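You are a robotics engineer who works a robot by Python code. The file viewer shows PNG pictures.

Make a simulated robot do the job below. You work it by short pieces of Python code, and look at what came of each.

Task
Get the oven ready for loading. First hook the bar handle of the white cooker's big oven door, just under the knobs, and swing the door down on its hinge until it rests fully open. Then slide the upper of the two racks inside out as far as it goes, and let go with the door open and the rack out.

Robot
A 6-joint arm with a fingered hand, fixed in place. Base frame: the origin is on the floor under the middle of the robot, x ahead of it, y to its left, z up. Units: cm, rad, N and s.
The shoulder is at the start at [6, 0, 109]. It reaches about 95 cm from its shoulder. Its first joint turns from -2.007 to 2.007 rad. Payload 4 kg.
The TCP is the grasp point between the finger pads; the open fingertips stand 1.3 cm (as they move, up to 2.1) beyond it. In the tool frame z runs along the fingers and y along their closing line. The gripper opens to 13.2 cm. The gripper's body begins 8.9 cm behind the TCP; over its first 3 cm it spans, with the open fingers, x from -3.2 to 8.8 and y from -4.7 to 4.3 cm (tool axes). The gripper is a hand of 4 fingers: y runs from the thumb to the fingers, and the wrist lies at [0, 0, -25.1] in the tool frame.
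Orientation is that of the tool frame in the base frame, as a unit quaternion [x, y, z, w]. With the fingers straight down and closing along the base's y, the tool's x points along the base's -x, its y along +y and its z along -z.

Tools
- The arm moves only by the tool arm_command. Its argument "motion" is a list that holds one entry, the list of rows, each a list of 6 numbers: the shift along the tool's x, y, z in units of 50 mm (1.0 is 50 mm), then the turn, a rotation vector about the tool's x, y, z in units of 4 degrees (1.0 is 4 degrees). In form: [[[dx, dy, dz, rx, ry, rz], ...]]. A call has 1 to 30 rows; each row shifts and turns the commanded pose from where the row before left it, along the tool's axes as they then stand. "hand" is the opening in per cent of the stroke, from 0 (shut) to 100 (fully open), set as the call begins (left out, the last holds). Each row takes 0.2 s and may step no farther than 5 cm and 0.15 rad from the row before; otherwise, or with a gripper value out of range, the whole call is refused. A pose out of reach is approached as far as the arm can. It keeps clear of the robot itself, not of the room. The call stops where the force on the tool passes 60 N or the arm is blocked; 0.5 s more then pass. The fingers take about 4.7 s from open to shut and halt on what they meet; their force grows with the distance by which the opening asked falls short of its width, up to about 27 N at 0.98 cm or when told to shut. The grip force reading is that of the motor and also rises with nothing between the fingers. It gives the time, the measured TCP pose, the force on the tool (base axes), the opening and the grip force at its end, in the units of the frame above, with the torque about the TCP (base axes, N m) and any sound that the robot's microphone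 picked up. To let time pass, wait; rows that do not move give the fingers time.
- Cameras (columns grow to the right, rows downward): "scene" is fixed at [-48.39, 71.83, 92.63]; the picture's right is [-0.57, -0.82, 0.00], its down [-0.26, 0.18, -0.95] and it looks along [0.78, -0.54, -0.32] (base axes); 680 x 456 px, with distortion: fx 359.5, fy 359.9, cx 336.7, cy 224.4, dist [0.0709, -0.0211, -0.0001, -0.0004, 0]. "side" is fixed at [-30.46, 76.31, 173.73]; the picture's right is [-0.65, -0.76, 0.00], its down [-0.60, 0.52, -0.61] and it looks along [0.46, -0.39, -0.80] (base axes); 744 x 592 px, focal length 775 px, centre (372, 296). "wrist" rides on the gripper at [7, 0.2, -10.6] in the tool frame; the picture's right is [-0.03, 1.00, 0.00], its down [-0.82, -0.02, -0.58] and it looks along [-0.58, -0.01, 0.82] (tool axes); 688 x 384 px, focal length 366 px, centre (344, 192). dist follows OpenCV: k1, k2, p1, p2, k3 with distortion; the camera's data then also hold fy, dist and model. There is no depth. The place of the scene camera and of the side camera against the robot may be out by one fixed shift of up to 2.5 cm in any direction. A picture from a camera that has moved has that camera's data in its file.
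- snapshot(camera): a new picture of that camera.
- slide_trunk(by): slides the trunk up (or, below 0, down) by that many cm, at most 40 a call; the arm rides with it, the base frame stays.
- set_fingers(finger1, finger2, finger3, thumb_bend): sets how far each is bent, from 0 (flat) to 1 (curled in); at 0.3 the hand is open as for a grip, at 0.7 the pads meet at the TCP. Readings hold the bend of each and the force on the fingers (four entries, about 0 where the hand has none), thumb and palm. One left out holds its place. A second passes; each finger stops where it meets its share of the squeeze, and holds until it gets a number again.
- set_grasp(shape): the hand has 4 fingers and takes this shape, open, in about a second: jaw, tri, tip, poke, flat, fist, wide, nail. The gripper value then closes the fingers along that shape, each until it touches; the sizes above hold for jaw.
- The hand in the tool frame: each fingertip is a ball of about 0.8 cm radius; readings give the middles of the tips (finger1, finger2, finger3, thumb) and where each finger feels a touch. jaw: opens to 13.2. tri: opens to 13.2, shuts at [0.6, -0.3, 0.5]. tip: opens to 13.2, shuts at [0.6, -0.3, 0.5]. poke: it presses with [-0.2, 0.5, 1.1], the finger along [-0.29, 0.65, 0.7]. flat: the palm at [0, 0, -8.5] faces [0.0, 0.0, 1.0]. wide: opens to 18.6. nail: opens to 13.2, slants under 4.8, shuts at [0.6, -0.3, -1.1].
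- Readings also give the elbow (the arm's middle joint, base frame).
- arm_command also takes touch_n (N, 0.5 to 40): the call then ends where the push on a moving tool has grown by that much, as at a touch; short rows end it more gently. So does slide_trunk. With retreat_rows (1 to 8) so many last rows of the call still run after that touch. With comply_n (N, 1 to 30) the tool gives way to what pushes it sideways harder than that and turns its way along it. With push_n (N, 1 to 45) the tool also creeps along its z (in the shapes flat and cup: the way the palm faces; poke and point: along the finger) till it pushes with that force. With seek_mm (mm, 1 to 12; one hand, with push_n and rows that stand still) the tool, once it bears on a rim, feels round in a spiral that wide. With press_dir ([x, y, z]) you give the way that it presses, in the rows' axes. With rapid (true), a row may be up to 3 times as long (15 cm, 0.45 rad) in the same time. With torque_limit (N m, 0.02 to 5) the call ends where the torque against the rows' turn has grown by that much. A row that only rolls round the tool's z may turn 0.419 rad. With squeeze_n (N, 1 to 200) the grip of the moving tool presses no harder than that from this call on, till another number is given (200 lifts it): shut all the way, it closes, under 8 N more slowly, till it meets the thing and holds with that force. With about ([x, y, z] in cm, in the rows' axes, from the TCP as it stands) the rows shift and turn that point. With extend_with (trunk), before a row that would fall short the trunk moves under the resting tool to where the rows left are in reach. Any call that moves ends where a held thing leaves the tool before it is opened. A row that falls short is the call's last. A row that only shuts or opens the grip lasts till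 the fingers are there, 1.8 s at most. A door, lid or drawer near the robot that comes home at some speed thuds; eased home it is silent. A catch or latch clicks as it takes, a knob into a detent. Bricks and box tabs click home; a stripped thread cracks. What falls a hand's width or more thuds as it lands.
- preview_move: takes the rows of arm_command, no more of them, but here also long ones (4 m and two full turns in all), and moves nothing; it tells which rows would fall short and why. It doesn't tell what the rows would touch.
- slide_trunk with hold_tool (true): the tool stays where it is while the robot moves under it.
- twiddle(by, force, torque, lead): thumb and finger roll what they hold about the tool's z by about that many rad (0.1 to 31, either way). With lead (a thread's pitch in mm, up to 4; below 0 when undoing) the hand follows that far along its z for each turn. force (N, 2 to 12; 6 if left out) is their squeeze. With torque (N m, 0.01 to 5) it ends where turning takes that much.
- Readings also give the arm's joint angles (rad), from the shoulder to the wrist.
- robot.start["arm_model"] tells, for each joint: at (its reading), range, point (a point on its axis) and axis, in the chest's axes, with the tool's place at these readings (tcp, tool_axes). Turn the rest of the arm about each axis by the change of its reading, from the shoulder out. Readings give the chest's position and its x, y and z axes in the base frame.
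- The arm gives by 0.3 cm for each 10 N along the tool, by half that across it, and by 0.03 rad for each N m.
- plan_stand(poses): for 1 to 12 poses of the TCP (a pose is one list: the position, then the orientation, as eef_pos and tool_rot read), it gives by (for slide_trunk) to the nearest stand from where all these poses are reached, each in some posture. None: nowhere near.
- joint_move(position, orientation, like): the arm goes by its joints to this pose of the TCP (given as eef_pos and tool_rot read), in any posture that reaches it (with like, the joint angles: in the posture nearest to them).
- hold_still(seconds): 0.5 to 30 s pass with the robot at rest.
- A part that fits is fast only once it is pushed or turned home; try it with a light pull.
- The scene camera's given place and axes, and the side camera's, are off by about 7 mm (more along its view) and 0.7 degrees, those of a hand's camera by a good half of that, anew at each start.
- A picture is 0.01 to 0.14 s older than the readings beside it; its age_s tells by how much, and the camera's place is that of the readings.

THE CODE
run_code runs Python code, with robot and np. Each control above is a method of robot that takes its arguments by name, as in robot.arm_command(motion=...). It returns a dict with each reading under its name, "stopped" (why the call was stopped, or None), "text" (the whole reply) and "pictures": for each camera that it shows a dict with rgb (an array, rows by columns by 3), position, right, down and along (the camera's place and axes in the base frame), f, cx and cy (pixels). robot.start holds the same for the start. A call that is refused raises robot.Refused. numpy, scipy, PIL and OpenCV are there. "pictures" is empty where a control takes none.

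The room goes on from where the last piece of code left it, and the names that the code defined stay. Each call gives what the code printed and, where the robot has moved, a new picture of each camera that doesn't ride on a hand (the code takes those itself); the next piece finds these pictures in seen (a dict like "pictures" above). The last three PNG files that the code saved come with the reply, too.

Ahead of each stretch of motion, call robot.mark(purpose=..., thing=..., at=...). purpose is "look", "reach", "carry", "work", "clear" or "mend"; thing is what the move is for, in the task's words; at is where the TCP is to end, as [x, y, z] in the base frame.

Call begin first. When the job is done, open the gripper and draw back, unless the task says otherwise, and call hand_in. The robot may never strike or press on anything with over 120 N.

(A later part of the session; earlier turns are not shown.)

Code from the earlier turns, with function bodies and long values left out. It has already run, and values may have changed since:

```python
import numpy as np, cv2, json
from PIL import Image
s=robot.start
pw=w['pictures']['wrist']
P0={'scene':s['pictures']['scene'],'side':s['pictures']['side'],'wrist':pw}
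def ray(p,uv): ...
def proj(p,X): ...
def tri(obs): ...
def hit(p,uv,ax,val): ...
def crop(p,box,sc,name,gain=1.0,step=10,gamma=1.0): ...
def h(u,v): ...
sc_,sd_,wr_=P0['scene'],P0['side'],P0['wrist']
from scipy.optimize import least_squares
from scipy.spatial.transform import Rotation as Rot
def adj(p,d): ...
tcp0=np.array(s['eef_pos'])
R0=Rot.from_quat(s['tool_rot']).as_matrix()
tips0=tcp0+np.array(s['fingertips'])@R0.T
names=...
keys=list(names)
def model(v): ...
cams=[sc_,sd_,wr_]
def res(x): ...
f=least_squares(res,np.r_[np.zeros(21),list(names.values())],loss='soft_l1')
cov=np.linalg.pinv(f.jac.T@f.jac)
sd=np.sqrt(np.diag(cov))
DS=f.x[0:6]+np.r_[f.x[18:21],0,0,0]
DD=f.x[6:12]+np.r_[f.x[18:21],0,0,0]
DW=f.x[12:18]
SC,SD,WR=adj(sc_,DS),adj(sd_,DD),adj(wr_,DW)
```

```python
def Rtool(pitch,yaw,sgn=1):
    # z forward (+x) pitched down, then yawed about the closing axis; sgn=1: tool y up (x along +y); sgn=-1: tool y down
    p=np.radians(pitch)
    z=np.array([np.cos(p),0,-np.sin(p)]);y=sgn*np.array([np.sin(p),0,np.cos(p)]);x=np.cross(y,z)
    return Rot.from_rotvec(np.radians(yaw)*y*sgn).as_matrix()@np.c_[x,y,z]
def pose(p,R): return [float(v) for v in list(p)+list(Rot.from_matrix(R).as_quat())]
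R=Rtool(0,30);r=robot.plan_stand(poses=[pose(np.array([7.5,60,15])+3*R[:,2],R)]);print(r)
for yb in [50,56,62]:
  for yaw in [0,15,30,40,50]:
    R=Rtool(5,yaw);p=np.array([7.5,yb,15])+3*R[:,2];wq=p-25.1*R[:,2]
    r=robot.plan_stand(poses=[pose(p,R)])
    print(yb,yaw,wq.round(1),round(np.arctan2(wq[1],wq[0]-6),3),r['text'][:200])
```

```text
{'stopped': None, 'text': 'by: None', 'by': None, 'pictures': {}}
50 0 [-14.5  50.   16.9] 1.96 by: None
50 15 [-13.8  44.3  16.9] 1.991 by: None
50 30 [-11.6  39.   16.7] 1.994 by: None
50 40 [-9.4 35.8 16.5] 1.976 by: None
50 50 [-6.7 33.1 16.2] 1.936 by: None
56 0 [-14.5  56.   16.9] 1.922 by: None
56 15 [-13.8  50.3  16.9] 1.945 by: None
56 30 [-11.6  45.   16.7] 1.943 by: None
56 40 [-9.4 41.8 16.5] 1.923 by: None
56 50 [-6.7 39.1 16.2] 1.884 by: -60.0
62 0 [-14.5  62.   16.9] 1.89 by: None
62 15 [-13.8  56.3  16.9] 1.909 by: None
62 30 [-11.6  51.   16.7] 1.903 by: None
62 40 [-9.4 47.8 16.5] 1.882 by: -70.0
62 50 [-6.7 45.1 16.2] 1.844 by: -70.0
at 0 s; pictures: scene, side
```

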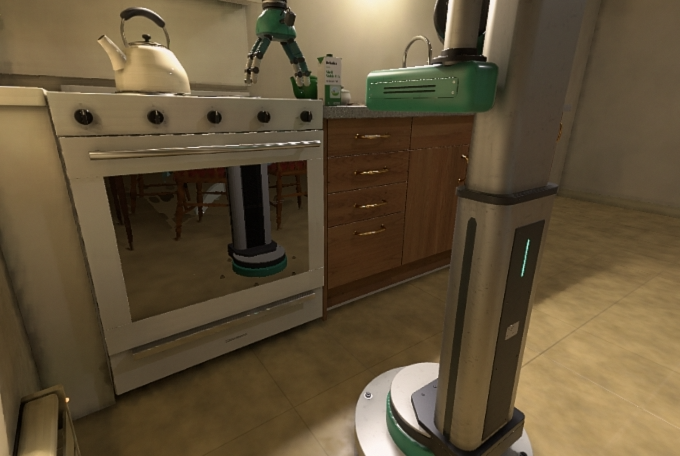

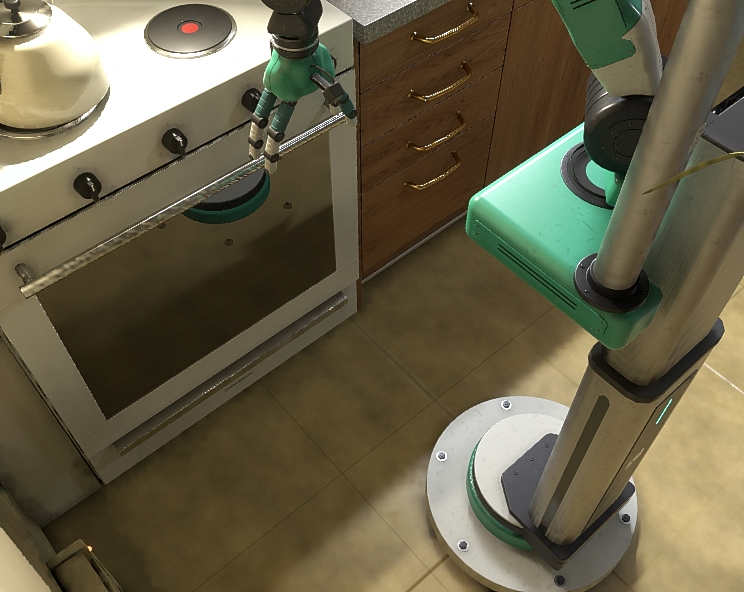

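```python
AM=s['arm_model'];Q0=np.array(AM['at']);PT=np.array(AM['point']);AX=np.array(AM['axis']);RNG=np.array(AM['range'])
def fk(q,full=False):
    R=np.eye(3);t=np.zeros(3);pts=[]
    for i in range(7):
        pts.append(R@PT[i]+t)
        if i==2: continue
        Ri=Rot.from_rotvec(AX[i]/np.linalg.norm(AX[i])*(q[i]-Q0[i])).as_matrix()
        t=R@(PT[i]-Ri@PT[i])+t;R=R@Ri
    p=R@np.array(AM['tcp'])+t;Rt=R@np.array(AM['tool_axes']).T
    return (p,Rt,np.array(pts)) if full else (p,Rt)
IDX=[0,1,3,4,5,6]
def ik(p,R,H,q0):
    def r(x):
        q=np.zeros(7);q[IDX]=x;pp,RR=fk(q)
        return np.r_[pp+[0,0,H]-p,30*Rot.from_matrix(RR@R.T).as_rotvec()]
    f=least_squares(r,np.array(q0)[IDX],method='lm');q=np.zeros(7);q[IDX]=f.x
    return q,np.linalg.norm(f.fun)
def rows_from(poses,p0,R0):
    rows=[]
    for p,R in poses:
        rows.append([float(v) for v in np.r_[R0.T@(p-p0)/5,np.degrees(Rot.from_matrix(R0.T@R).as_rotvec())/4]]);p0,R0=p,R
    return rows
for e in [0.035,0.1,0.2,0.3,0.5,1,2,2.4,2.565]:
    q=Q0.copy();q[3]=e;print(e,np.linalg.norm(fk(q,True)[2][5]-PT[1]).round(1))
for sgn in [1,-1]:
  for yb,yaw,H in [(60,30,50),(60,20,50),(56,30,55)]:
    R=Rtool(5,yaw,sgn);p=np.array([7.5,yb,15+109-H])+3*R[:,2]
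    ps=[(np.array([50,55,85.]),Rtool(30,0,sgn)),(np.array([30,58,80.]),Rtool(15,10,sgn)),(p,R)]
    r=robot.preview_move(motion=[rows_from(ps,tcp0,R0)])
    q=Q0
    for pp,RR in ps: q,e=ik(pp,RR,109,q);print('   ',q.round(2),round(e,2))
    print(sgn,yb,yaw,H,r['text'])
print(r.keys())
```

```text
0.035 69.1
0.1 69.3
0.2 69.4
0.3 69.4
0.5 68.7
1 64.3
2 44.2
2.4 33.0
2.565 28.1
    [-1.19  1.22  0.    1.26  1.64 -0.93 -0.79] 0.0
    [-1.57  1.38  0.    1.38  1.5  -1.26 -0.35] 0.0
    [-1.92  1.63  0.    1.18  1.42 -1.44 -0.29] 0.0
1 60 30 50 would fall short: row 3 (row 3: the arm would meet the robot's body; short by 1.2 cm and 0.017 rad; no clear posture reaches the last pose from here; it does with the tool turned by [-0.122, 0.227, 0.017] rad about the base axes; with extend_with the robot looks for a place from which the rows are in reach)
fingertips at the last pose, as now bent (base frame): [[10.3, 63.2, 81.1], [12.1, 60.1, 80.9], [10.8, 60.1, 66.2], [9.0, 63.2, 66.3]]
    [-1.19  1.22  0.    1.26  1.64 -0.93 -0.79] 0.0
    [-1.57  1.38  0.    1.38  1.5  -1.26 -0.35] 0.0
    [-1.92  1.7   0.    0.95  1.61 -1.5  -0.47] 0.0
1 60 20 50 would fall short: row 3 (row 3: the arm would meet the robot's body; short by 1.5 cm and 0.017 rad; no clear posture reaches the last pose from here; it does with the tool turned by [-0.087, 0.244, 0.0] rad about the base axes; with extend_with the robot looks for a place from which the rows are in reach)
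fingertips at the last pose, as now bent (base frame): [[10.9, 62.8, 81.0], [12.1, 59.4, 80.9], [10.8, 59.4, 66.2], [9.6, 62.8, 66.3]]
    [-1.19  1.22  0.    1.26  1.64 -0.93 -0.79] 0.0
    [-1.57  1.38  0.    1.38  1.5  -1.26 -0.35] 0.0
    [-1.94  1.73  0.    1.18  1.44 -1.46 -0.18] 0.0
1 56 30 55 would fall short: row 3 (row 3: the arm would meet the robot's body; short by 2.8 cm and 0.052 rad; no clear posture reaches the last pose from here; it does with the tool turned by [-0.262, 0.454, 0.017] rad about the base axes; with extend_with the robot looks for a place from which the rows are in reach)
fingertips at the last pose, as now bent (base frame): [[10.3, 59.2, 76.1], [12.1, 56.1, 75.9], [10.8, 56.1, 61.2], [9.0, 59.2, 61.3]]
    [-1.19  1.22  0.    1.26 -1.51  0.94 -0.79] 0.0
    [-1.57  1.38  0.    1.38 -1.64  1.26 -0.35] 0.0
    [-1.92  1.63  0.    1.18 -1.72  1.44 -0.29] 0.0
-1 60 30 50 would fall short: row 3 (row 3: the arm would meet the robot's body; short by 1.2 cm and 0.017 rad; no clear posture reaches the last pose from here; it does with the tool turned by [-0.122, 0.227, 0.017] rad about the base axes; with extend_with the robot looks for a place from which the rows are in reach)
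fingertips at the last pose, as now bent (base frame): [[10.8, 60.1, 66.2], [9.0, 63.2, 66.3], [10.3, 63.2, 81.1], [12.1, 60.1, 80.9]]
    [-1.19  1.22  0.    1.26 -1.51  0.94 -0.79] 0.0
    [-1.57  1.38  0.    1.38 -1.64  1.26 -0.35] 0.0
    [-1.92  1.7   0.    0.95 -1.53  1.5  -0.47] 0.0
-1 60 20 50 would fall short: row 3 (row 3: the arm would meet the robot's body; short by 1.5 cm and 0.017 rad; no clear posture reaches the last pose from here; it does with the tool turned by [-0.087, 0.244, 0.0] rad about the base axes; with extend_with the robot looks for a place from which the rows are in reach)
fingertips at the last pose, as now bent (base frame): [[10.8, 59.4, 66.2], [9.6, 62.8, 66.3], [10.9, 62.8, 81.0], [12.1, 59.4, 80.9]]
    [-1.19  1.22  0.    1.26 -1.51  0.94 -0.79] 0.0
    [-1.57  1.38  0.    1.38 -1.64  1.26 -0.35] 0.0
    [-1.94  1.73  0.    1.18 -1.7   1.46 -0.18] 0.0
-1 56 30 55 would fall short: row 3 (row 3: the arm would meet the robot's body; short by 2.8 cm and 0.052 rad; no clear posture reaches the last pose from here; it does with the tool turned by [-0.209, 0.314, -0.349] rad about the base axes; with extend_with the robot looks for a place from which the rows are in reach)
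fingertips at the last pose, as now bent (base frame): [[10.8, 56.1, 61.2], [9.0, 59.2, 61.3], [10.3, 59.2, 76.1], [12.1, 56.1, 75.9]]
dict_keys(['stopped', 'text', 'would fall short', 'fingertips at the last pose, as now bent (base frame)', 'pictures'])
at 0 s; pictures: scene, side
```

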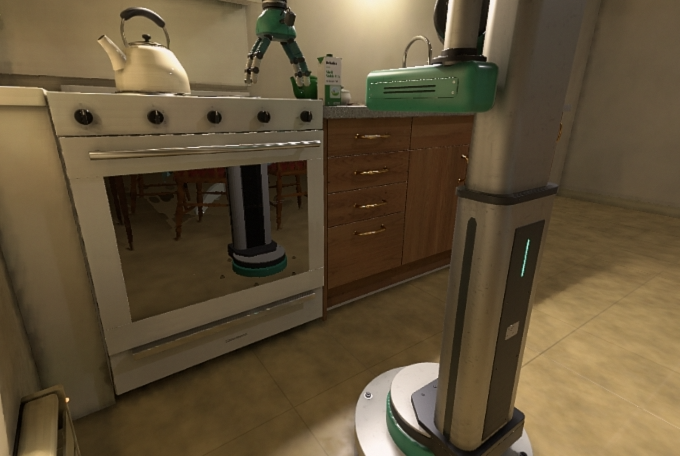

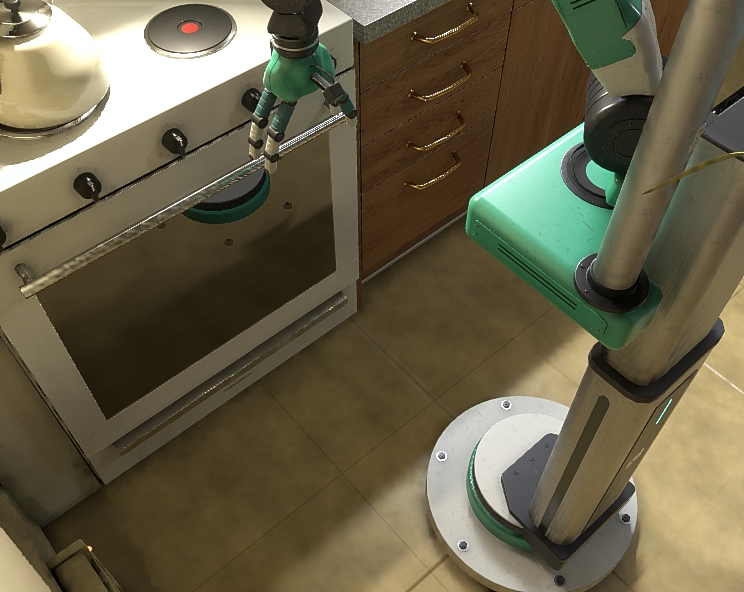

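```python
crop(sc_,(345,350,545,456),6,'a.png',gain=1.2)
crop(sd_,(420,385,645,592),5,'b.png',gain=1.1)
print('foot corner',tri([(SC,h(824,790)),(SD,h(1004,947))]))
print('foot screw',tri([(SC,h(842,791)),(SD,h(1032,945))]))
print('foot back',tri([(SC,h(1046,826)),(SD,h(1268,972))]))
print('collar',tri([(SC,h(918,375)),(SD,h(1183,698))]),tri([(SC,h(1113,371)),(SD,h(1446,652))]))
H=84
for pitch,yaw,yb,back in [(15,10,58,10),(20,15,58,10),(10,10,58,12)]:
    R=Rtool(pitch,yaw);pg=np.array([57,yb,79.5])+2*R[:,2]
    qg,e=ik(pg,R,H,[-1.1,1.1,0,1,1.6,-1,-0.7]);qp,e=ik(pg-back*R[:,2],R,H,qg)
    print(qg.round(2),qp.round(2))
    for t in np.linspace(0,1,9):
        p,Rr=fk(Q0+(qp-Q0)*t);print('   ',(p+[0,0,H]).round(1),Rr[:,2].round(2))
```

```text
foot corner (array([ 4.17,  7.38, 14.59]), [0.08, 0.08])
foot screw (array([ 2.54,  5.1 , 14.53]), [0.38, 0.38])
foot back (array([-16.35, -11.98,  14.95]), [0.14, 0.14])
collar (array([-4.52,  8.34, 75.35]), [0.15, 0.15]) (array([-14.8 , -10.25,  75.24]), [0.03, 0.03])
[-1.08  1.03  0.    1.2   1.35 -0.89 -0.87] [-1.21  0.86  0.    1.5   1.37 -1.01 -0.75]
    [40.5 26.4 72.5] [ 0. -0. -1.]
    [42.7 35.3 72.3] [ 0.11  0.21 -0.97]
    [45.  43.2 73.3] [ 0.24  0.39 -0.89]
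    [47.1 49.6 75.1] [ 0.38  0.51 -0.78]
    [48.9 54.4 77.1] [ 0.52  0.56 -0.65]
    [50.3 57.3 79.1] [ 0.66  0.55 -0.52]
    [51.  58.5 80.6] [ 0.78  0.47 -0.41]
    [50.8 58.2 81.4] [ 0.88  0.34 -0.32]
    [49.4 56.6 81.5] [ 0.95  0.17 -0.25]
[-1.05  0.97  0.    1.27  1.32 -0.74 -0.84] [-1.17  0.78  0.    1.59  1.32 -0.86 -0.71]
    [40.5 26.4 72.5] [ 0. -0. -1.]
    [42.3 34.6 72.4] [ 0.1   0.2  -0.97]
    [44.2 41.8 73.4] [ 0.22  0.37 -0.91]
    [46.1 47.8 75. ] [ 0.34  0.48 -0.81]
    [47.8 52.4 77. ] [ 0.47  0.55 -0.69]
    [49.2 55.4 79. ] [ 0.6   0.55 -0.58]
    [50.2 56.9 80.6] [ 0.72  0.5  -0.47]
    [50.4 57.  81.7] [ 0.83  0.4  -0.39]
    [49.7 55.9 82.1] [ 0.91  0.26 -0.33]
[-1.08  1.05  0.    1.22  1.25 -0.96 -0.79] [-1.26  0.88  0.    1.56  1.3  -1.12 -0.65]
    [40.5 26.4 72.5] [ 0. -0. -1.]
    [42.6 35.4 72. ] [ 0.12  0.21 -0.97]
    [44.7 43.3 72.8] [ 0.25  0.38 -0.89]
    [46.5 49.7 74.3] [ 0.39  0.5  -0.77]
    [48.1 54.4 76.2] [ 0.54  0.55 -0.64]
    [49.2 57.3 78. ] [ 0.68  0.54 -0.5 ]
    [49.6 58.4 79.6] [ 0.8   0.47 -0.37]
    [49.  58.  80.7] [ 0.9   0.34 -0.26]
    [47.3 56.3 81.2] [ 0.97  0.17 -0.17]
at 0 s; pictures: a.png, b.png
```

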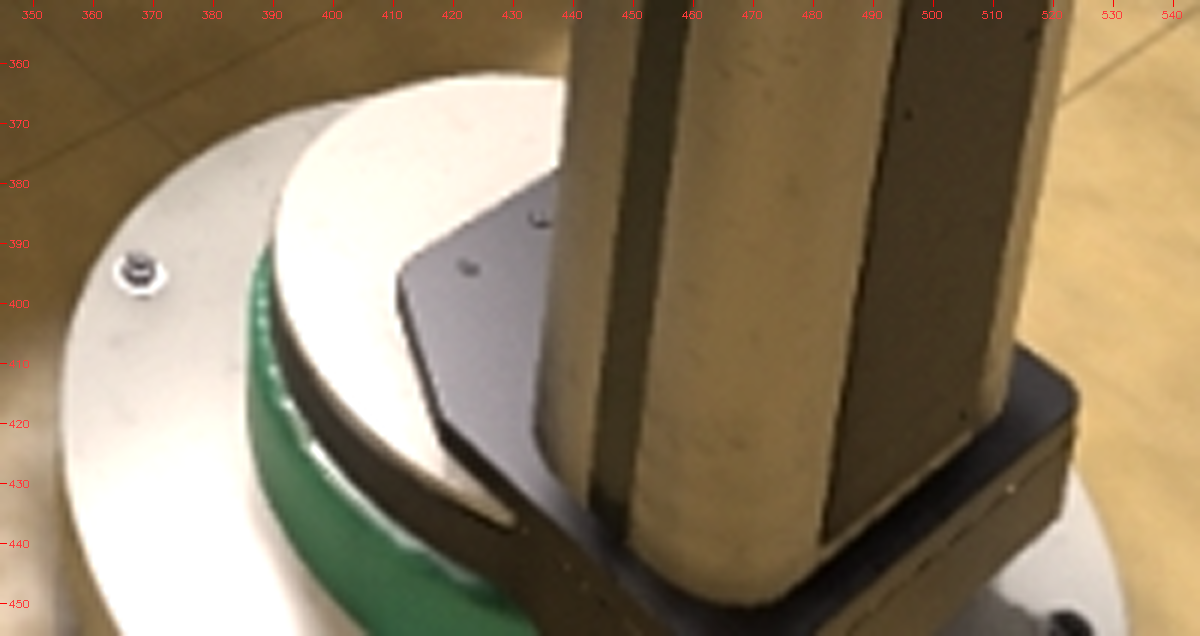

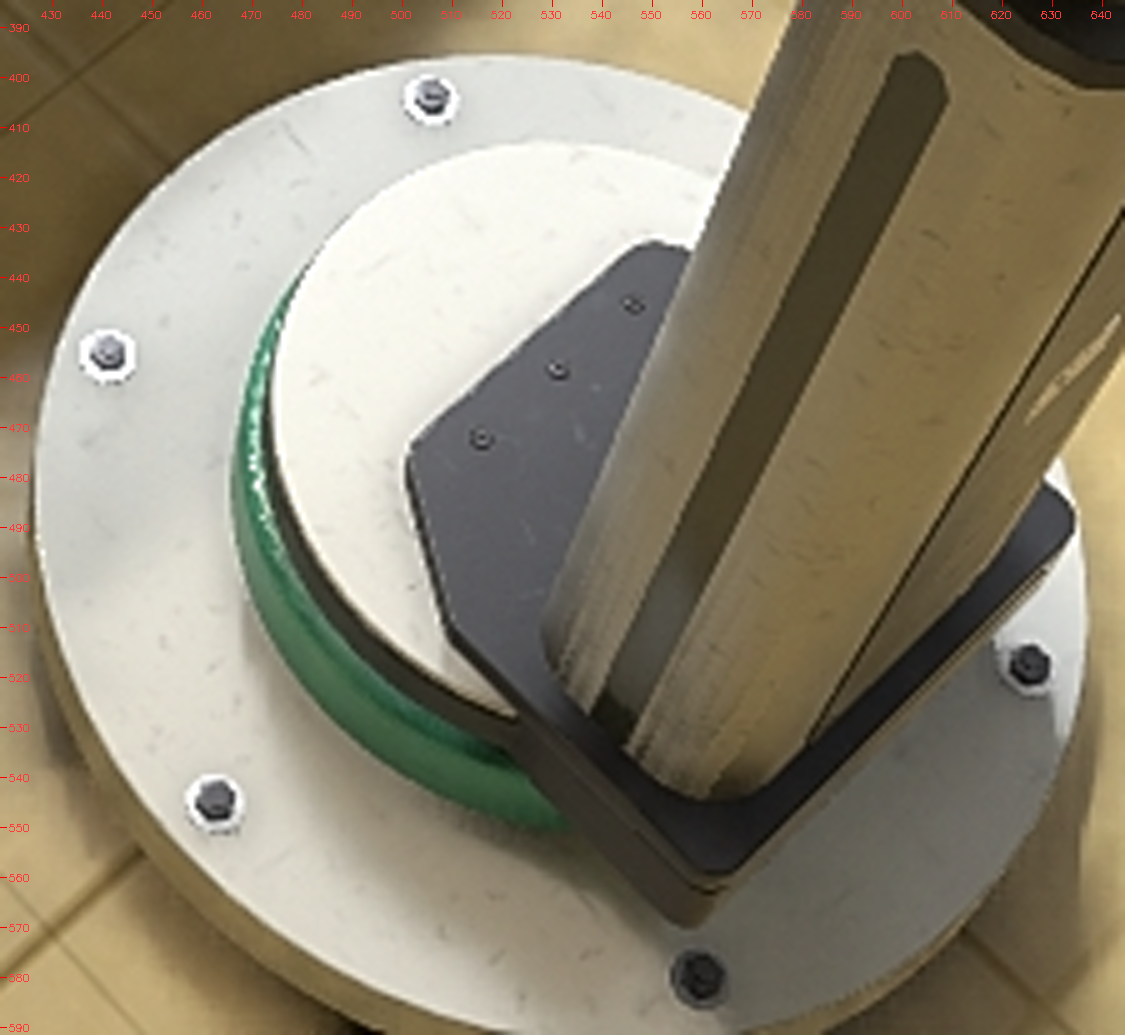

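```python
def ease(n,a=0.25):
    t=np.linspace(0,1,2001);v=np.minimum(1,np.minimum(t/a,(1-t)/a));v=0.15+0.85*v
    c=np.r_[0,np.cumsum((v[1:]+v[:-1])/2)];c/=c[-1]
    return np.interp(np.arange(1,n+1)/n,t,c)
def chk(rows):
    a=np.array(rows);return len(a),(5*np.linalg.norm(a[:,:3],axis=1)).max().round(2),np.radians(4*np.linalg.norm(a[:,3:],axis=1)).max().round(3)
H=84
Rg=Rtool(15,15);pg=np.array([57,58,79.5])+2.3*Rg[:,2]
qp,e=ik(pg-11*Rg[:,2],Rg,H,[-1.1,1.1,0,1,1.4,-1,-0.7]);print(qp.round(2),pg-11*Rg[:,2])
ps=[]
for t in ease(18):
    p,Rr=fk(Q0+(qp-Q0)*t);p=p+[0,0,109.1]
    ps.append((p,Rr))
    tp=p-[0,0,25.1]+np.array(s['fingertips'])@Rr.T
    print(round(t,2),(Q0+(qp-Q0)*t)[5].round(2),(p-[0,0,25.1]).round(1),'max tip x',tp[:,0].max().round(1))
rows=rows_from(ps,tcp0,R0);print(chk(rows))
print(robot.preview_move(motion=[rows])['text'])
print(robot.preview_move(motion=[rows+[[0,0,0,0,0,5]]*5])['text'])
print(robot.preview_move(motion=[rows+[[0,0,0,0,0,-5]]*8])['text'])
```

```text
[-1.19  0.8   0.    1.63  1.22 -0.97 -0.61] [48.88278949 55.74827431 81.675     ]
0.02 0.71 [40.7 27.6 72.4] max tip x 42.6
0.05 0.65 [41.2 29.6 72.2] max tip x 43.3
0.09 0.58 [41.8 32.4 72.1] max tip x 44.2
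0.15 0.48 [42.7 36.  72.2] max tip x 45.3
0.22 0.37 [43.7 40.  72.6] max tip x 46.6
0.29 0.25 [44.7 43.8 73.2] max tip x 48.0
0.36 0.13 [45.7 47.1 74. ] max tip x 49.2
0.43 0.01 [46.7 50.  75. ] max tip x 50.4
0.5 -0.11 [47.6 52.4 76. ] max tip x 51.4
0.57 -0.24 [48.3 54.2 77.1] max tip x 52.3
0.64 -0.36 [49.  55.6 78.1] max tip x 53.0
0.71 -0.48 [49.5 56.5 79.1] max tip x 53.4
0.78 -0.6 [49.7 57.  79.9] max tip x 53.5
0.85 -0.71 [49.8 57.  80.6] max tip x 53.3
0.91 -0.81 [49.6 56.7 81.1] max tip x 52.9
0.95 -0.88 [49.3 56.3 81.4] max tip x 52.4
0.98 -0.94 [49.1 56.  81.6] max tip x 52.0
1.0 -0.97 [48.9 55.7 81.7] max tip x 51.7
(18, np.float64(4.16), np.float64(0.136))
every row is in reach
fingertips at the last pose, as now bent (base frame): [[50.9, 57.5, 113.8], [51.8, 54.0, 113.6], [47.9, 54.1, 99.3], [47.0, 57.5, 99.5]]
every row is in reach
fingertips at the last pose, as now bent (base frame): [[51.4, 48.4, 106.5], [50.3, 49.1, 103.1], [47.4, 63.1, 106.6], [48.4, 62.5, 110.0]]
would fall short: row 26 (row 26: joint 6 at its end (1 is at the shoulder); short by 0.3 cm and 0.349 rad; another posture of the arm reaches the last pose; with extend_with the robot looks for a place from which the rows are in reach)
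fingertips at the last pose, as now bent (base frame): [[47.2, 56.6, 99.3], [46.7, 59.9, 100.7], [51.6, 55.0, 113.8], [52.1, 51.7, 112.4]]
at 0 s; pictures: scene, side
```

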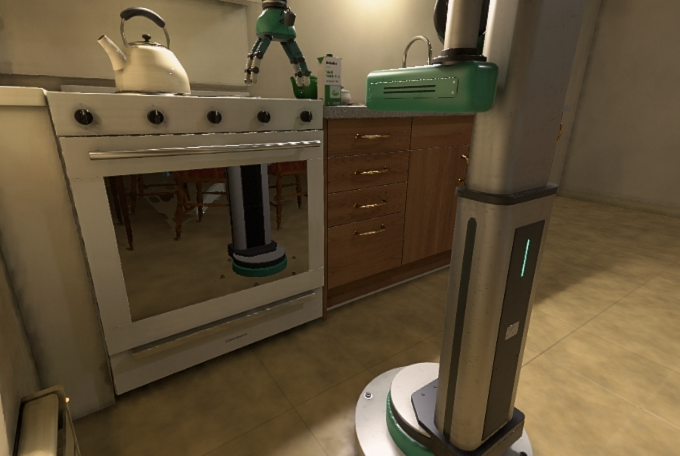

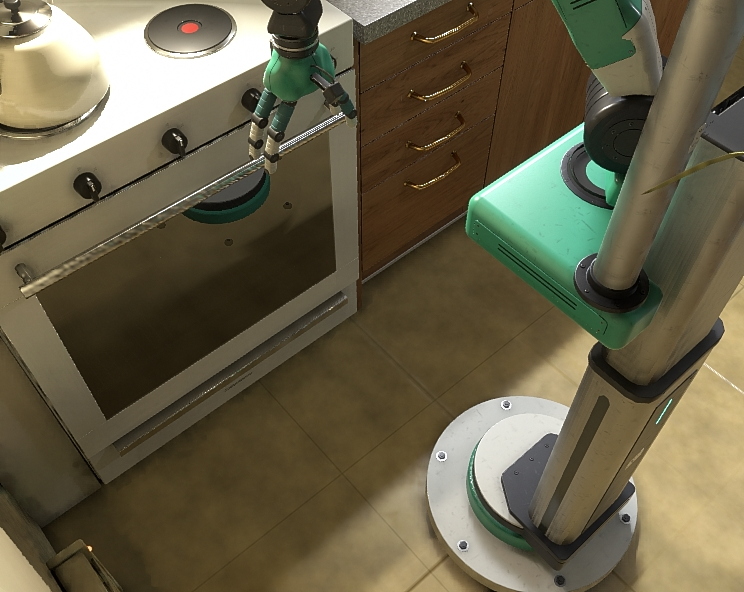

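```python
def st(r):
    global last,pc,Rc,Hc,qc
    last=r;pc=np.array(r['eef_pos']);Rc=Rot.from_quat(r['tool_rot']).as_matrix();Hc=r['chest position'][2];qc=np.array(r['joint angles']);print(r['text'])
robot.mark(purpose='reach',thing='bar handle of the oven door',at=[float(v) for v in pg])
st(robot.slide_trunk(by=-22))
qp,e=ik(pg-11*Rg[:,2],Rg,Hc+0.1,[-1.1,1.1,0,1,1.4,-1,-0.7])
best=max(range(18,23),key=lambda n:np.abs(Q0[5]+(qp[5]-Q0[5])*ease(n)).min())
ps=[]
for t in ease(best):
    p,Rr=fk(Q0+(qp-Q0)*t);ps.append((p+[0,0,Hc+0.1],Rr))
rows=rows_from(ps,pc,Rc);print(chk(rows),max((p+np.array(s['fingertips'])@Rr.T)[:,0].max() for p,Rr in ps))
t1=robot.preview_move(motion=[rows+[[0,0,0,0,0,5]]*5])['text'];print(t1)
if t1.startswith('every'):
    st(robot.arm_command(motion=[rows],hand=35))
    W1=robot.snapshot(camera='wrist')['pictures']['wrist'];S1=dict(last)
    crop(W1,(0,0,688,384),2,'w.png',step=50)
```

```text
t: 3.3
eef_pos: [40.54, 26.45, 75.55]
tool_rot: [0.0, 1.0, 0.0, 0.0]
ft_force: [0.6, 1.0, -0.8]
wrist_torque: [0.01, -0.02, 0.03]
gripper_width: 13.18
grasp_force: 0.0
shape: jaw
bend: [0.3, 0.3, 0.3, 0.3]
finger forces: [0.0, 0.1, 0.1, 0.0, 0.0, 0.0]
fingertips: [[1.83, 7.37, 0.51], [-1.82, 7.39, 0.52], [-1.76, -7.33, 0.38], [1.78, -7.46, 0.5]]
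joint angles: [-0.653, 0.456, 0.0, 1.948, 0.0, 0.74, -0.918]
elbow: [22.17, 12.28, 120.07]
trunk travel left (down, up): [-57.7, 41.3]
chest position: [0.02, 0.08, 86.97]
chest axes: [[1.0, 0.0, 0.0], [0.0, 1.0, 0.0], [0.0, 0.0, 1.0]]
(19, np.float64(3.84), np.float64(0.128)) 53.60129202481944
every row is in reach
fingertips at the last pose, as now bent (base frame): [[51.3, 48.5, 81.5], [50.2, 49.1, 78.1], [47.2, 63.2, 81.5], [48.3, 62.6, 84.9]]
t: 7.5
eef_pos: [48.77, 55.77, 81.68]
tool_rot: [0.501, 0.613, 0.5, 0.352]
ft_force: [0.2, 0.1, 0.0]
wrist_torque: [-0.01, -0.01, 0.03]
gripper_width: 4.53
grasp_force: 0.1
shape: jaw
bend: [0.56, 0.56, 0.56, 0.56]
finger forces: [0.0, 0.1, 0.1, 0.1, 0.0, 0.0]
fingertips: [[1.78, 3.12, 0.5], [-1.82, 3.08, 0.49], [-1.76, -3.13, 0.54], [1.82, -3.13, 0.56]]
joint angles: [-1.196, 0.853, 0.0, 1.644, 1.183, -0.986, -0.538]
elbow: [17.26, 29.66, 109.92]
joints allow a turn about the tool's z of: [3.491, -2.443]
trunk travel left (down, up): [-57.7, 41.3]
chest position: [0.02, 0.07, 86.97]
chest axes: [[1.0, 0.0, 0.0], [0.0, 1.0, 0.0002], [0.0, -0.0002, 1.0]]
at 7 s; pictures: scene, side, w.png
```

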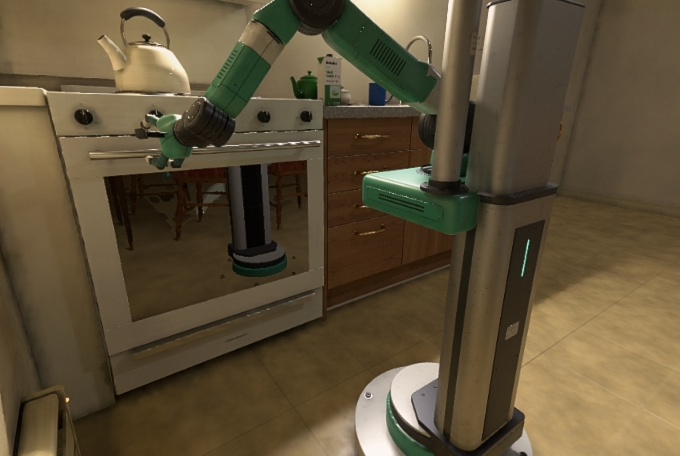

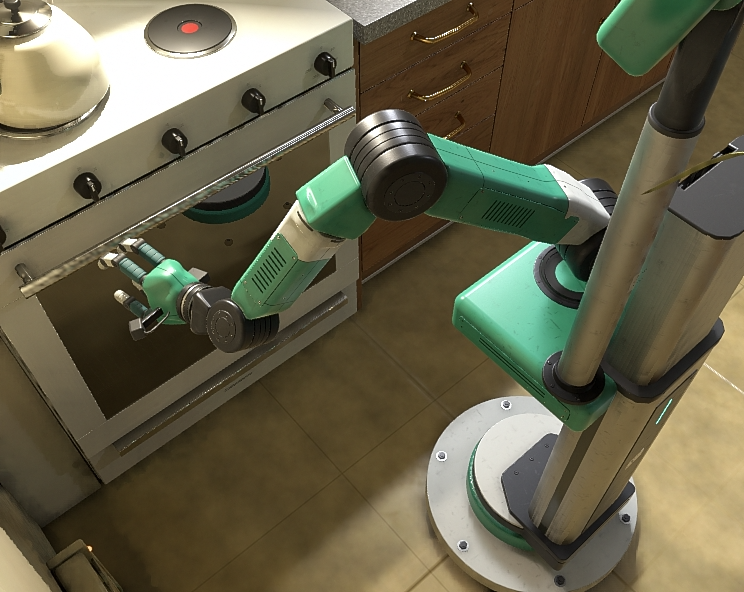

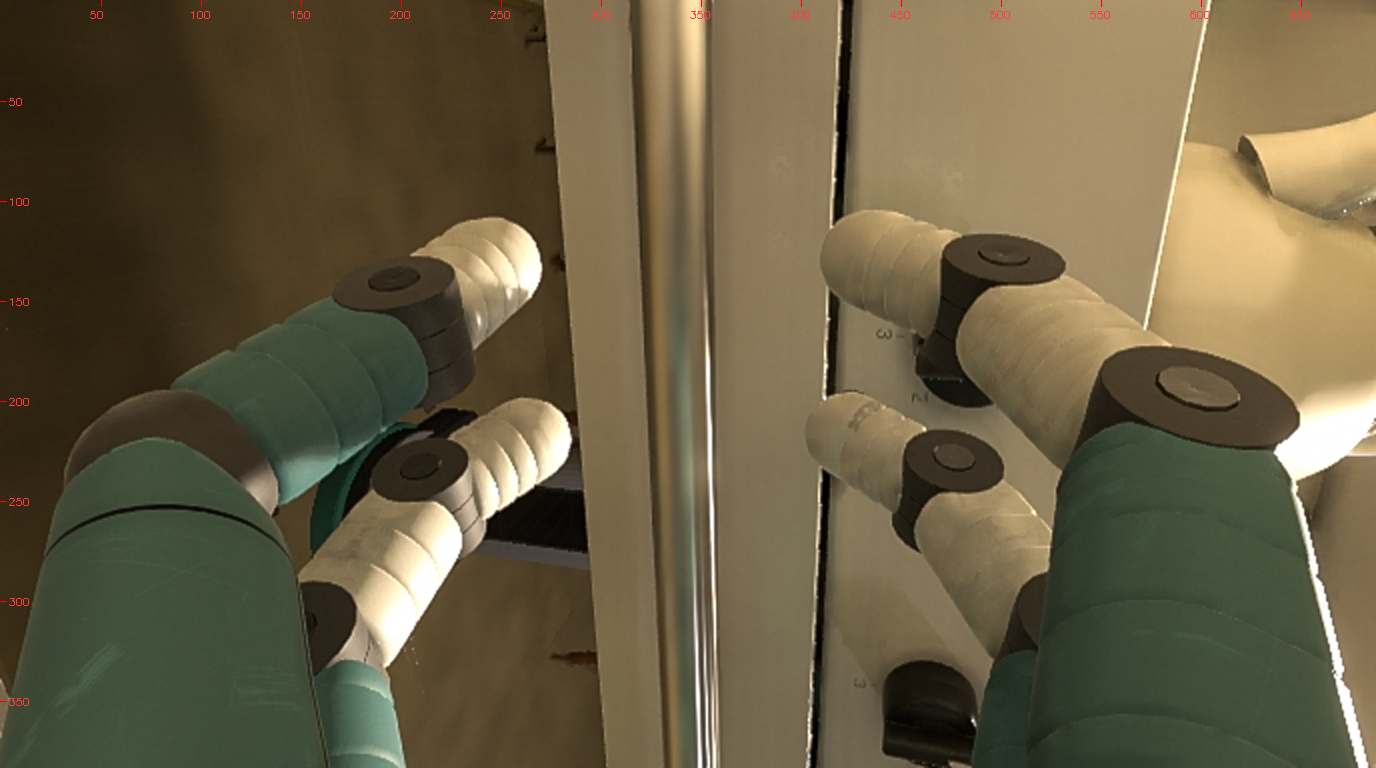

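```python
DWt=np.r_[R0.T@DW[:3],R0.T@DW[3:]]
def wadj(p,R,d=None):
    d=DWt if d is None else d
    return adj(p,np.r_[R@d[:3],R@d[3:]])
R1=Rc.copy();p1=pc.copy()
g1=W1['rgb'].astype(float).mean(2);g0=wr_['rgb'].astype(float).mean(2)
for v in [10,100,190,280,370]:
    print(v,[(u,int(g1[v-4:v+5,u].mean())) for u in list(range(312+v//20,320+v//20))+list(range(353,363))])
for u in [200,340,480]:
    print(u,[(v,int(g0[v,u-3:u+4].mean())) for v in range(209,240)])
crop(W1,(260,0,440,130),6,'a.png');crop(wr_,(260,195,440,310),6,'b.png')
crop(seen['side'],(80,220,290,360),6,'c.png')
```

```text
10 [(312, 107), (313, 109), (314, 88), (315, 60), (316, 60), (317, 61), (318, 59), (319, 62), (353, 84), (354, 74), (355, 75), (356, 105), (357, 102), (358, 104), (359, 103), (360, 104), (361, 105), (362, 107)]
100 [(317, 113), (318, 94), (319, 44), (320, 49), (321, 53), (322, 55), (323, 64), (324, 77), (353, 72), (354, 77), (355, 77), (356, 79), (357, 109), (358, 104), (359, 104), (360, 104), (361, 106), (362, 107)]
190 [(321, 109), (322, 102), (323, 53), (324, 47), (325, 50), (326, 56), (327, 73), (328, 90), (353, 237), (354, 255), (355, 90), (356, 64), (357, 76), (358, 110), (359, 105), (360, 104), (361, 106), (362, 106)]
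280 [(326, 108), (327, 60), (328, 46), (329, 55), (330, 67), (331, 81), (332, 89), (333, 91), (353, 78), (354, 74), (355, 132), (356, 255), (357, 122), (358, 69), (359, 104), (360, 101), (361, 101), (362, 101)]
370 [(330, 108), (331, 74), (332, 48), (333, 52), (334, 64), (335, 88), (336, 104), (337, 106), (353, 244), (354, 145), (355, 80), (356, 216), (357, 196), (358, 153), (359, 125), (360, 81), (361, 91), (362, 95)]
200 [(209, 63), (210, 63), (211, 64), (212, 64), (213, 65), (214, 65), (215, 64), (216, 47), (217, 76), (218, 113), (219, 103), (220, 87), (221, 75), (222, 69), (223, 64), (224, 67), (225, 143), (226, 247), (227, 104), (228, 133), (229, 217), (230, 128), (231, 244), (232, 143), (233, 75), (234, 71), (235, 71), (236, 74), (237, 86), (238, 83), (239, 82)]
340 [(209, 56), (210, 55), (211, 56), (212, 56), (213, 43), (214, 52), (215, 98), (216, 89), (217, 73), (218, 58), (219, 60), (220, 72), (221, 81), (222, 80), (223, 79), (224, 72), (225, 73), (226, 76), (227, 74), (228, 116), (229, 250), (230, 250), (231, 105), (232, 65), (233, 70), (234, 77), (235, 91), (236, 90), (237, 89), (238, 89), (239, 89)]
480 [(209, 49), (210, 49), (211, 48), (212, 66), (213, 108), (214, 107), (215, 111), (216, 112), (217, 103), (218, 82), (219, 59), (220, 59), (221, 85), (222, 117), (223, 143), (224, 157), (225, 155), (226, 140), (227, 135), (228, 101), (229, 65), (230, 64), (231, 68), (232, 87), (233, 93), (234, 93), (235, 95), (236, 95), (237, 96), (238, 96), (239, 97)]
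at 7 s; pictures: a.png, b.png, c.png
```

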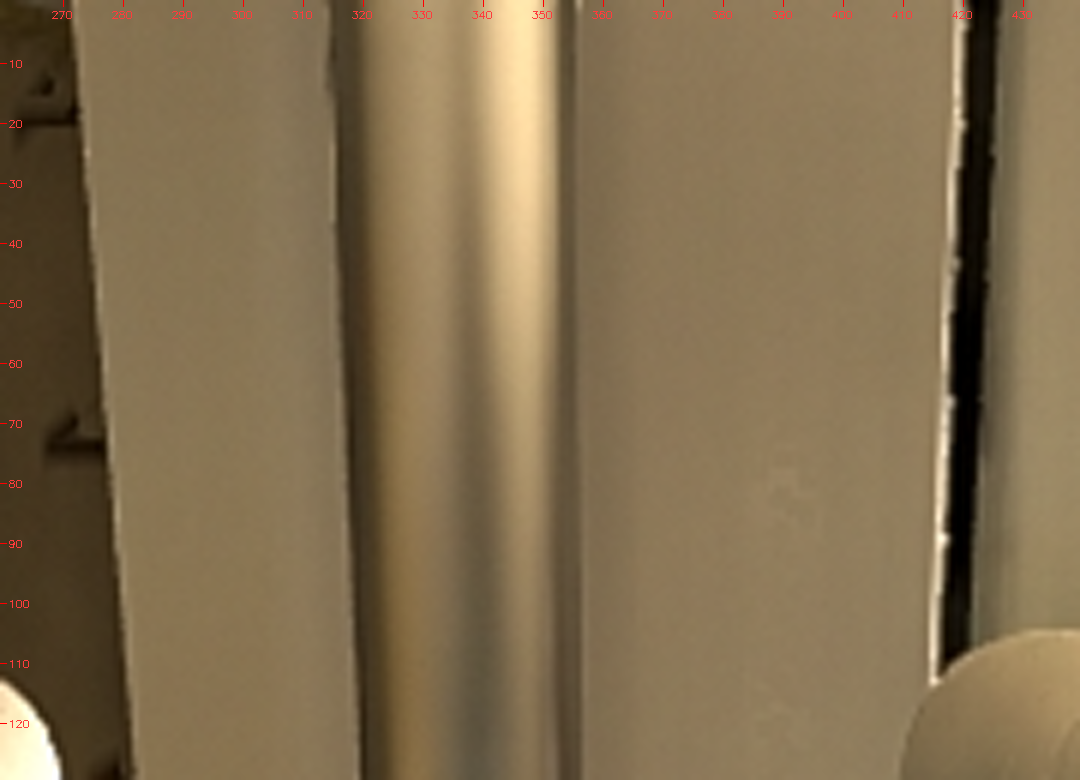

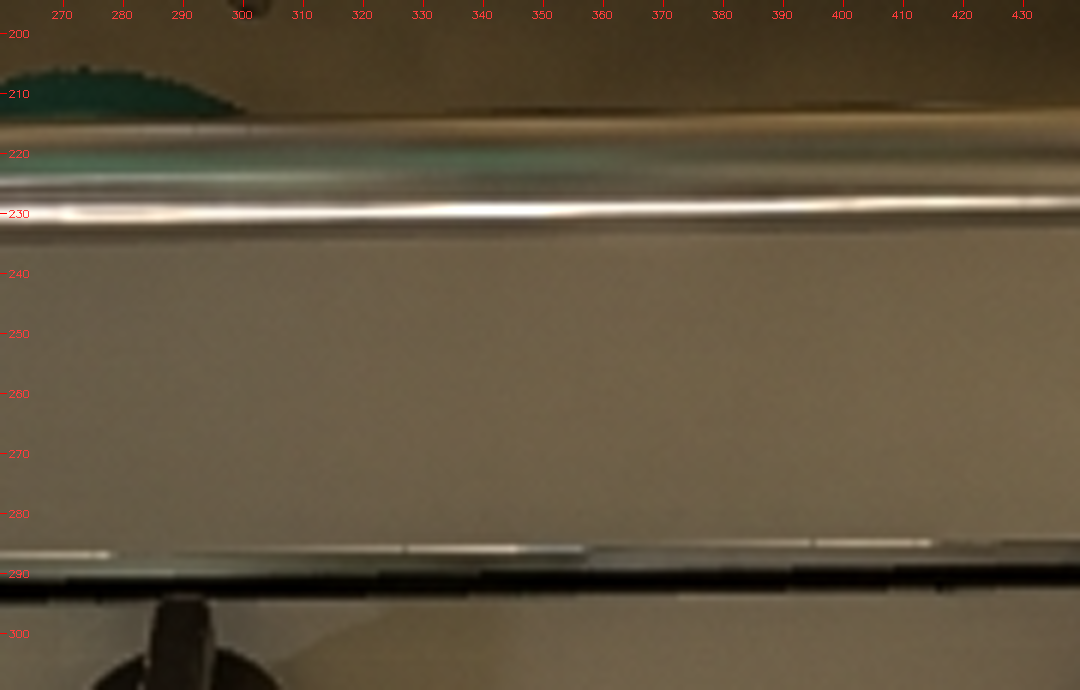

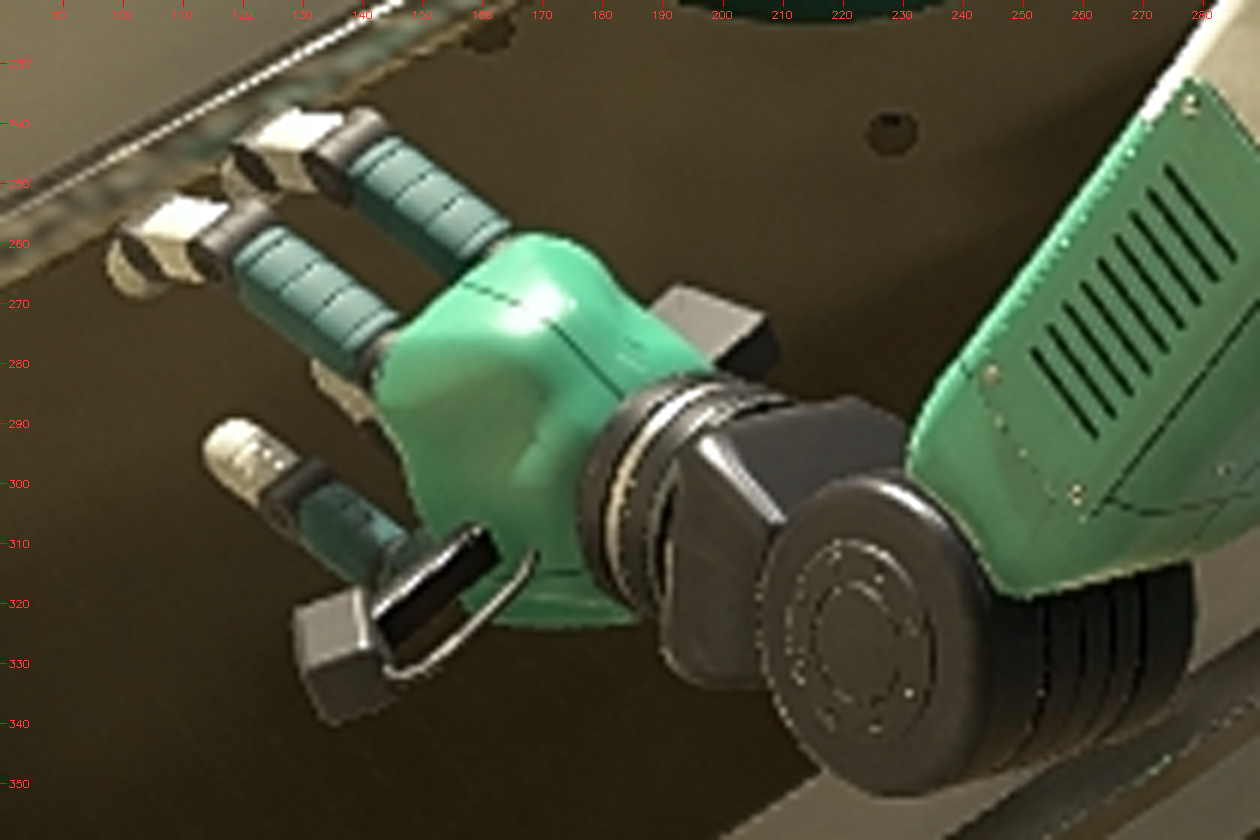

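```python
e1L=[(313.9,10),(318.2,100),(322.4,190),(326.7,280),(330.9,370)];e1R=[(355.5,10),(356.5,100),(357.5,190),(358.6,280),(360,370)]
e0A=[(215.6,200),(212.8,340),(210.9,480)];e0B=[(236.4,200),(234.2,340),(231.7,480)]
def sdist(p,uv,c):
    o,d=ray(p,uv);d2=d[[0,2]]/np.linalg.norm(d[[0,2]]);w=np.array(c)-o[[0,2]];return d2[0]*w[1]-d2[1]*w[0]
for d in [np.zeros(6),DWt]:
    A,B=wadj(wr_,R0,d),wadj(W1,R1,d)
    fr=lambda x:[abs(sdist(B,u,x[:2]))-x[2] for u in e1L+e1R]+[abs(sdist(A,u,x[:2]))-x[2] for u in e0A+e0B]
    o=least_squares(fr,[57,79.5,1.1]);print('bar',o.x.round(2),np.round(o.fun,2))
    fr=lambda x:[sdist(B,u,x) for u in [(418,20),(414.3,110)]]+[sdist(A,u,x) for u in [(270,286),(410,284.3)]]
    print('door top edge',least_squares(fr,[62,83]).x.round(2))
    fr=lambda x:[sdist(B,u,x) for u in [(425.3,20),(421.5,100)]]+[sdist(A,u,x) for u in [(270,294.5),(410,292.7)]]
    print('panel low edge',least_squares(fr,[62,83]).x.round(2))
    def tool_hit(p,uv,xv,pp,RR):
        o,dd=ray(p,uv);o=RR.T@(o-pp);dd=RR.T@dd;return (o+dd*(xv-o[0])/dd[0]).round(2)
    for nm,uv,xv in [('f1 dip',h(1004,253),2.7),('f1 pip',h(1198,387),2.8),('f2 dip',h(953,456),-0.9),('th dip',h(394,278),2.7),('f3 dip',h(420,465),-0.9)]:
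        print(nm,tool_hit(B,uv,xv,p1,R1))
    print('tips px',proj(B,p1+np.array(S1['fingertips'])@R1.T).round(1)*2)
for uv in [(193,267),(207,272),(209,279)]:
    o,dd=ray(SD,uv);o=R1.T@(o-p1);dd=R1.T@dd;print('box',[(o+dd*(yv-o[1])/dd[1]).round(1) for yv in (1.2,0,-1.2)])
print('side tips',proj(SD,p1+np.array(S1['fingertips'])@R1.T).round(1))
print('post L',hit(SD,(20.3,267.8),2,79.5),'post R',hit(SD,(327,102),2,79.5))
```

```text
bar [55.41 88.56  8.41] [ 1.23  1.24  1.26  1.27  1.29 -0.47 -0.45 -0.43 -0.41 -0.41 -2.18 -3.94
  4.07 -2.22 -3.92  4.08]
door top edge [63.44 82.56]
panel low edge [64.29 82.97]
f1 dip [ 2.7   4.04 -1.98]
f1 pip [ 2.8   4.72 -5.16]
f2 dip [-0.9   4.06 -1.86]
th dip [ 2.7  -3.89 -2.27]
f3 dip [-0.9  -4.56 -1.81]
tips px [[883.  240.6]
 [857.4 413.2]
 [538.6 416. ]
 [507.8 246.2]]
bar [54.79 88.64  8.19] [ 1.18  1.19  1.2   1.21  1.23 -0.45 -0.44 -0.42 -0.4  -0.4  -2.06 -3.87
  3.98 -2.1  -3.84  4.  ]
door top edge [62.4  82.88]
panel low edge [63.22 83.28]
f1 dip [ 2.7   4.21 -1.62]
f1 pip [ 2.8   4.85 -4.94]
f2 dip [-0.9   4.19 -1.59]
th dip [ 2.7  -3.93 -1.89]
f3 dip [-0.9  -4.55 -1.47]
tips px [[878.4 251.4]
 [853.2 423.6]
 [532.8 427.8]
 [501.8 257.6]]
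box [array([ -4.7,   1.2, -11.2]), array([-5.6,  0. , -9.7]), array([-6.5, -1.2, -8.2])]
box [array([ -4.8,   1.2, -14.1]), array([ -5.7,   0. , -12.6]), array([ -6.6,  -1.2, -11.2])]
box [array([ -3.7,   1.2, -15.5]), array([ -4.6,   0. , -14.1]), array([ -5.5,  -1.2, -12.7])]
side tips [[104.4 262.7]
 [122.7 248.8]
 [137.4 280.1]
 [120.1 294.1]]
post L [61.96 67.06 79.5 ] post R [62.06  6.   79.5 ]
at 7 s; pictures: none, as the robot has not moved
```

```python
def fitbar(sets,x0,r=None):
    sg=[]
    for p,a,b in sets:
        sg.append(np.sign(sdist(p,a[0],x0)-sdist(p,b[0],x0)))
    def fr(x):
        rr=x[2] if r is None else r
        return [v for (p,a,b),g in zip(sets,sg) for v in [g*sdist(p,u,x[:2])-rr for u in a]+[-g*sdist(p,u,x[:2])-rr for u in b]]
    o=least_squares(fr,list(x0)+([1.1] if r is None else []));return o.x.round(2),np.round(o.fun,2)
for d in [np.zeros(6),DWt]:
    A,B=wadj(wr_,R0,d),wadj(W1,R1,d)
    print(fitbar([(B,e1L,e1R),(A,[u[::-1] for u in e0A],[u[::-1] for u in e0B])],[57,79.5]))
crop(W1,(190,90,500,270),4,'a.png')
```

```text
(array([58.57, 78.38,  1.14]), array([-0.03, -0.01,  0.01,  0.03,  0.07,  0.06,  0.04,  0.01, -0.01,
       -0.02,  0.01,  0.  , -0.09, -0.07, -0.01,  0.01]))
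(array([57.61, 78.88,  1.09]), array([-0.03, -0.02,  0.  ,  0.02,  0.04,  0.04,  0.02, -0.  , -0.02,
       -0.03,  0.09,  0.02, -0.13, -0.12,  0.01,  0.1 ]))
at 7 s; pictures: a.png
```

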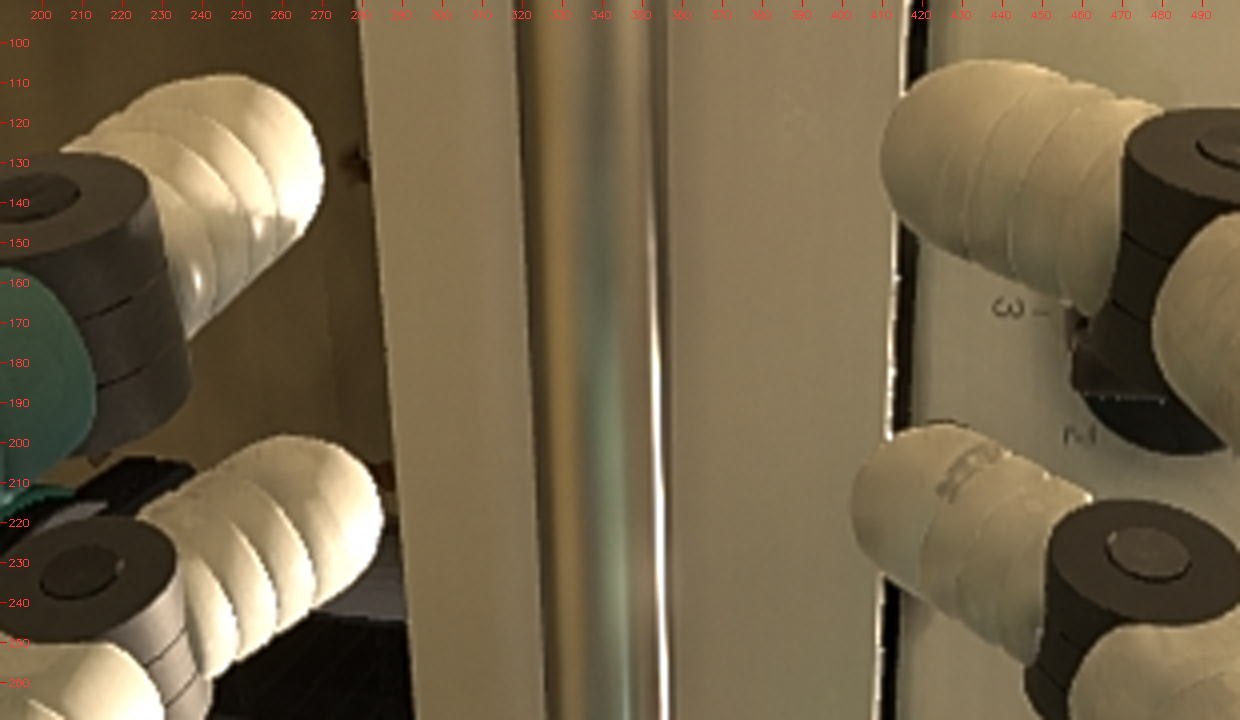

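```python
e0A=[(200,215.6),(340,212.8),(480,210.9)];e0B=[(200,236.4),(340,234.2),(480,231.7)]
tips1=p1+np.array(S1['fingertips'])@R1.T
def res2(x):
    r=list(res(x[:-1]));rr=x[-1];r[6]*=0.05
    m=dict(zip(keys,x[21:-1]));d=np.r_[R0.T@x[12:15],R0.T@x[15:18]]
    A,B=wadj(wr_,R0,d),wadj(W1,R1,d);c=[m['xf']-m['hn'],m['hz']]
    for p,a,b in [(B,e1L,e1R),(A,e0A,e0B)]:
        g=np.sign(sdist(p,a[0],c)-sdist(p,b[0],c))
        r+=[(g*sdist(p,u,c)-rr)/0.08 for u in a]+[(-g*sdist(p,u,c)-rr)/0.08 for u in b]
    c=[m['xf'],m['dt']]
    r+=[sdist(B,u,c)/0.12 for u in [(418,20),(414.3,110)]]+[sdist(A,u,c)/0.12 for u in [(270,286),(410,284.3)]]
    r+=[sdist(B,u,[m['xf'],m['wt']])/0.1 for u in [(273.3,20),(280.5,110),(302,375)]]
    r+=list(((proj(B,tips1)-np.array([(435,129),(423,215.5),(265.5,218),(246.5,132.5)]))/2).ravel())
    sdc=adj(sd_,x[6:12]+np.r_[x[18:21],0,0,0])
    r+=list(((proj(sdc,tips1[[0,1,3]])-np.array([(102.6,263.4),(121.8,249),(119,294.8)]))/0.7).ravel())
    r.append(m['yaw']/0.002)
    return np.array(r)
f2=least_squares(res2,np.r_[f.x,1.1],loss='soft_l1')
print(f2.x[:18].reshape(3,6).round(3),f2.x[18:21].round(2));print({k:round(float(v),2) for k,v in zip(keys+['r'],f2.x[21:])})
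print(res2(f2.x)[-40:].round(1))
DS=f2.x[0:6]+np.r_[f2.x[18:21],0,0,0];DD=f2.x[6:12]+np.r_[f2.x[18:21],0,0,0];DW=f2.x[12:18];DWt=np.r_[R0.T@DW[:3],R0.T@DW[3:]]
SC,SD,WR=adj(sc_,DS),adj(sd_,DD),adj(wr_,DW);M=dict(zip(keys,f2.x[21:-1]))
```

```text
[[-1.464  0.339 -0.007 -0.005  0.     0.007]
 [ 0.398 -1.18  -0.167  0.007  0.006  0.004]
 [-0.185  0.097 -0.076  0.006  0.007  0.005]] [-1.02 -1.04 -0.4 ]
{'xf': 62.23, 'yc': 36.88, 'yaw': -0.0, 'ww': 30.47, 'wb': 29.16, 'wt': 73.18, 'hw': 32.05, 'hn': 4.81, 'hz': 79.02, 'dw': 37.44, 'db': 20.54, 'dt': 83.02, 'kn': 0.05, 'kz': 87.77, 'ks': 15.58, 'br': 21.57, 'bz': 4.27, 'ba': -0.54, 'pw': 30.02, 'cb': 5.26, 'cn': -1.2, 'r': 1.08}
[-0.9 -0.3  0.1  0.1  0.1  0.1  0.1  0.  -0.1 -0.2 -0.2 -0.   0.4  0.3
 -0.8 -0.7  0.1  0.4  0.6  0.7  0.5 -0.2 -0.4 -0.3 -0.1  0.2  0.2  0.1
 -0.6 -0.6 -1.2  1.2 -0.3  0.8 -0.8 -0.2 -0.2 -0.  -0.8 -0.3]
at 7 s; pictures: none, as the robot has not moved
```

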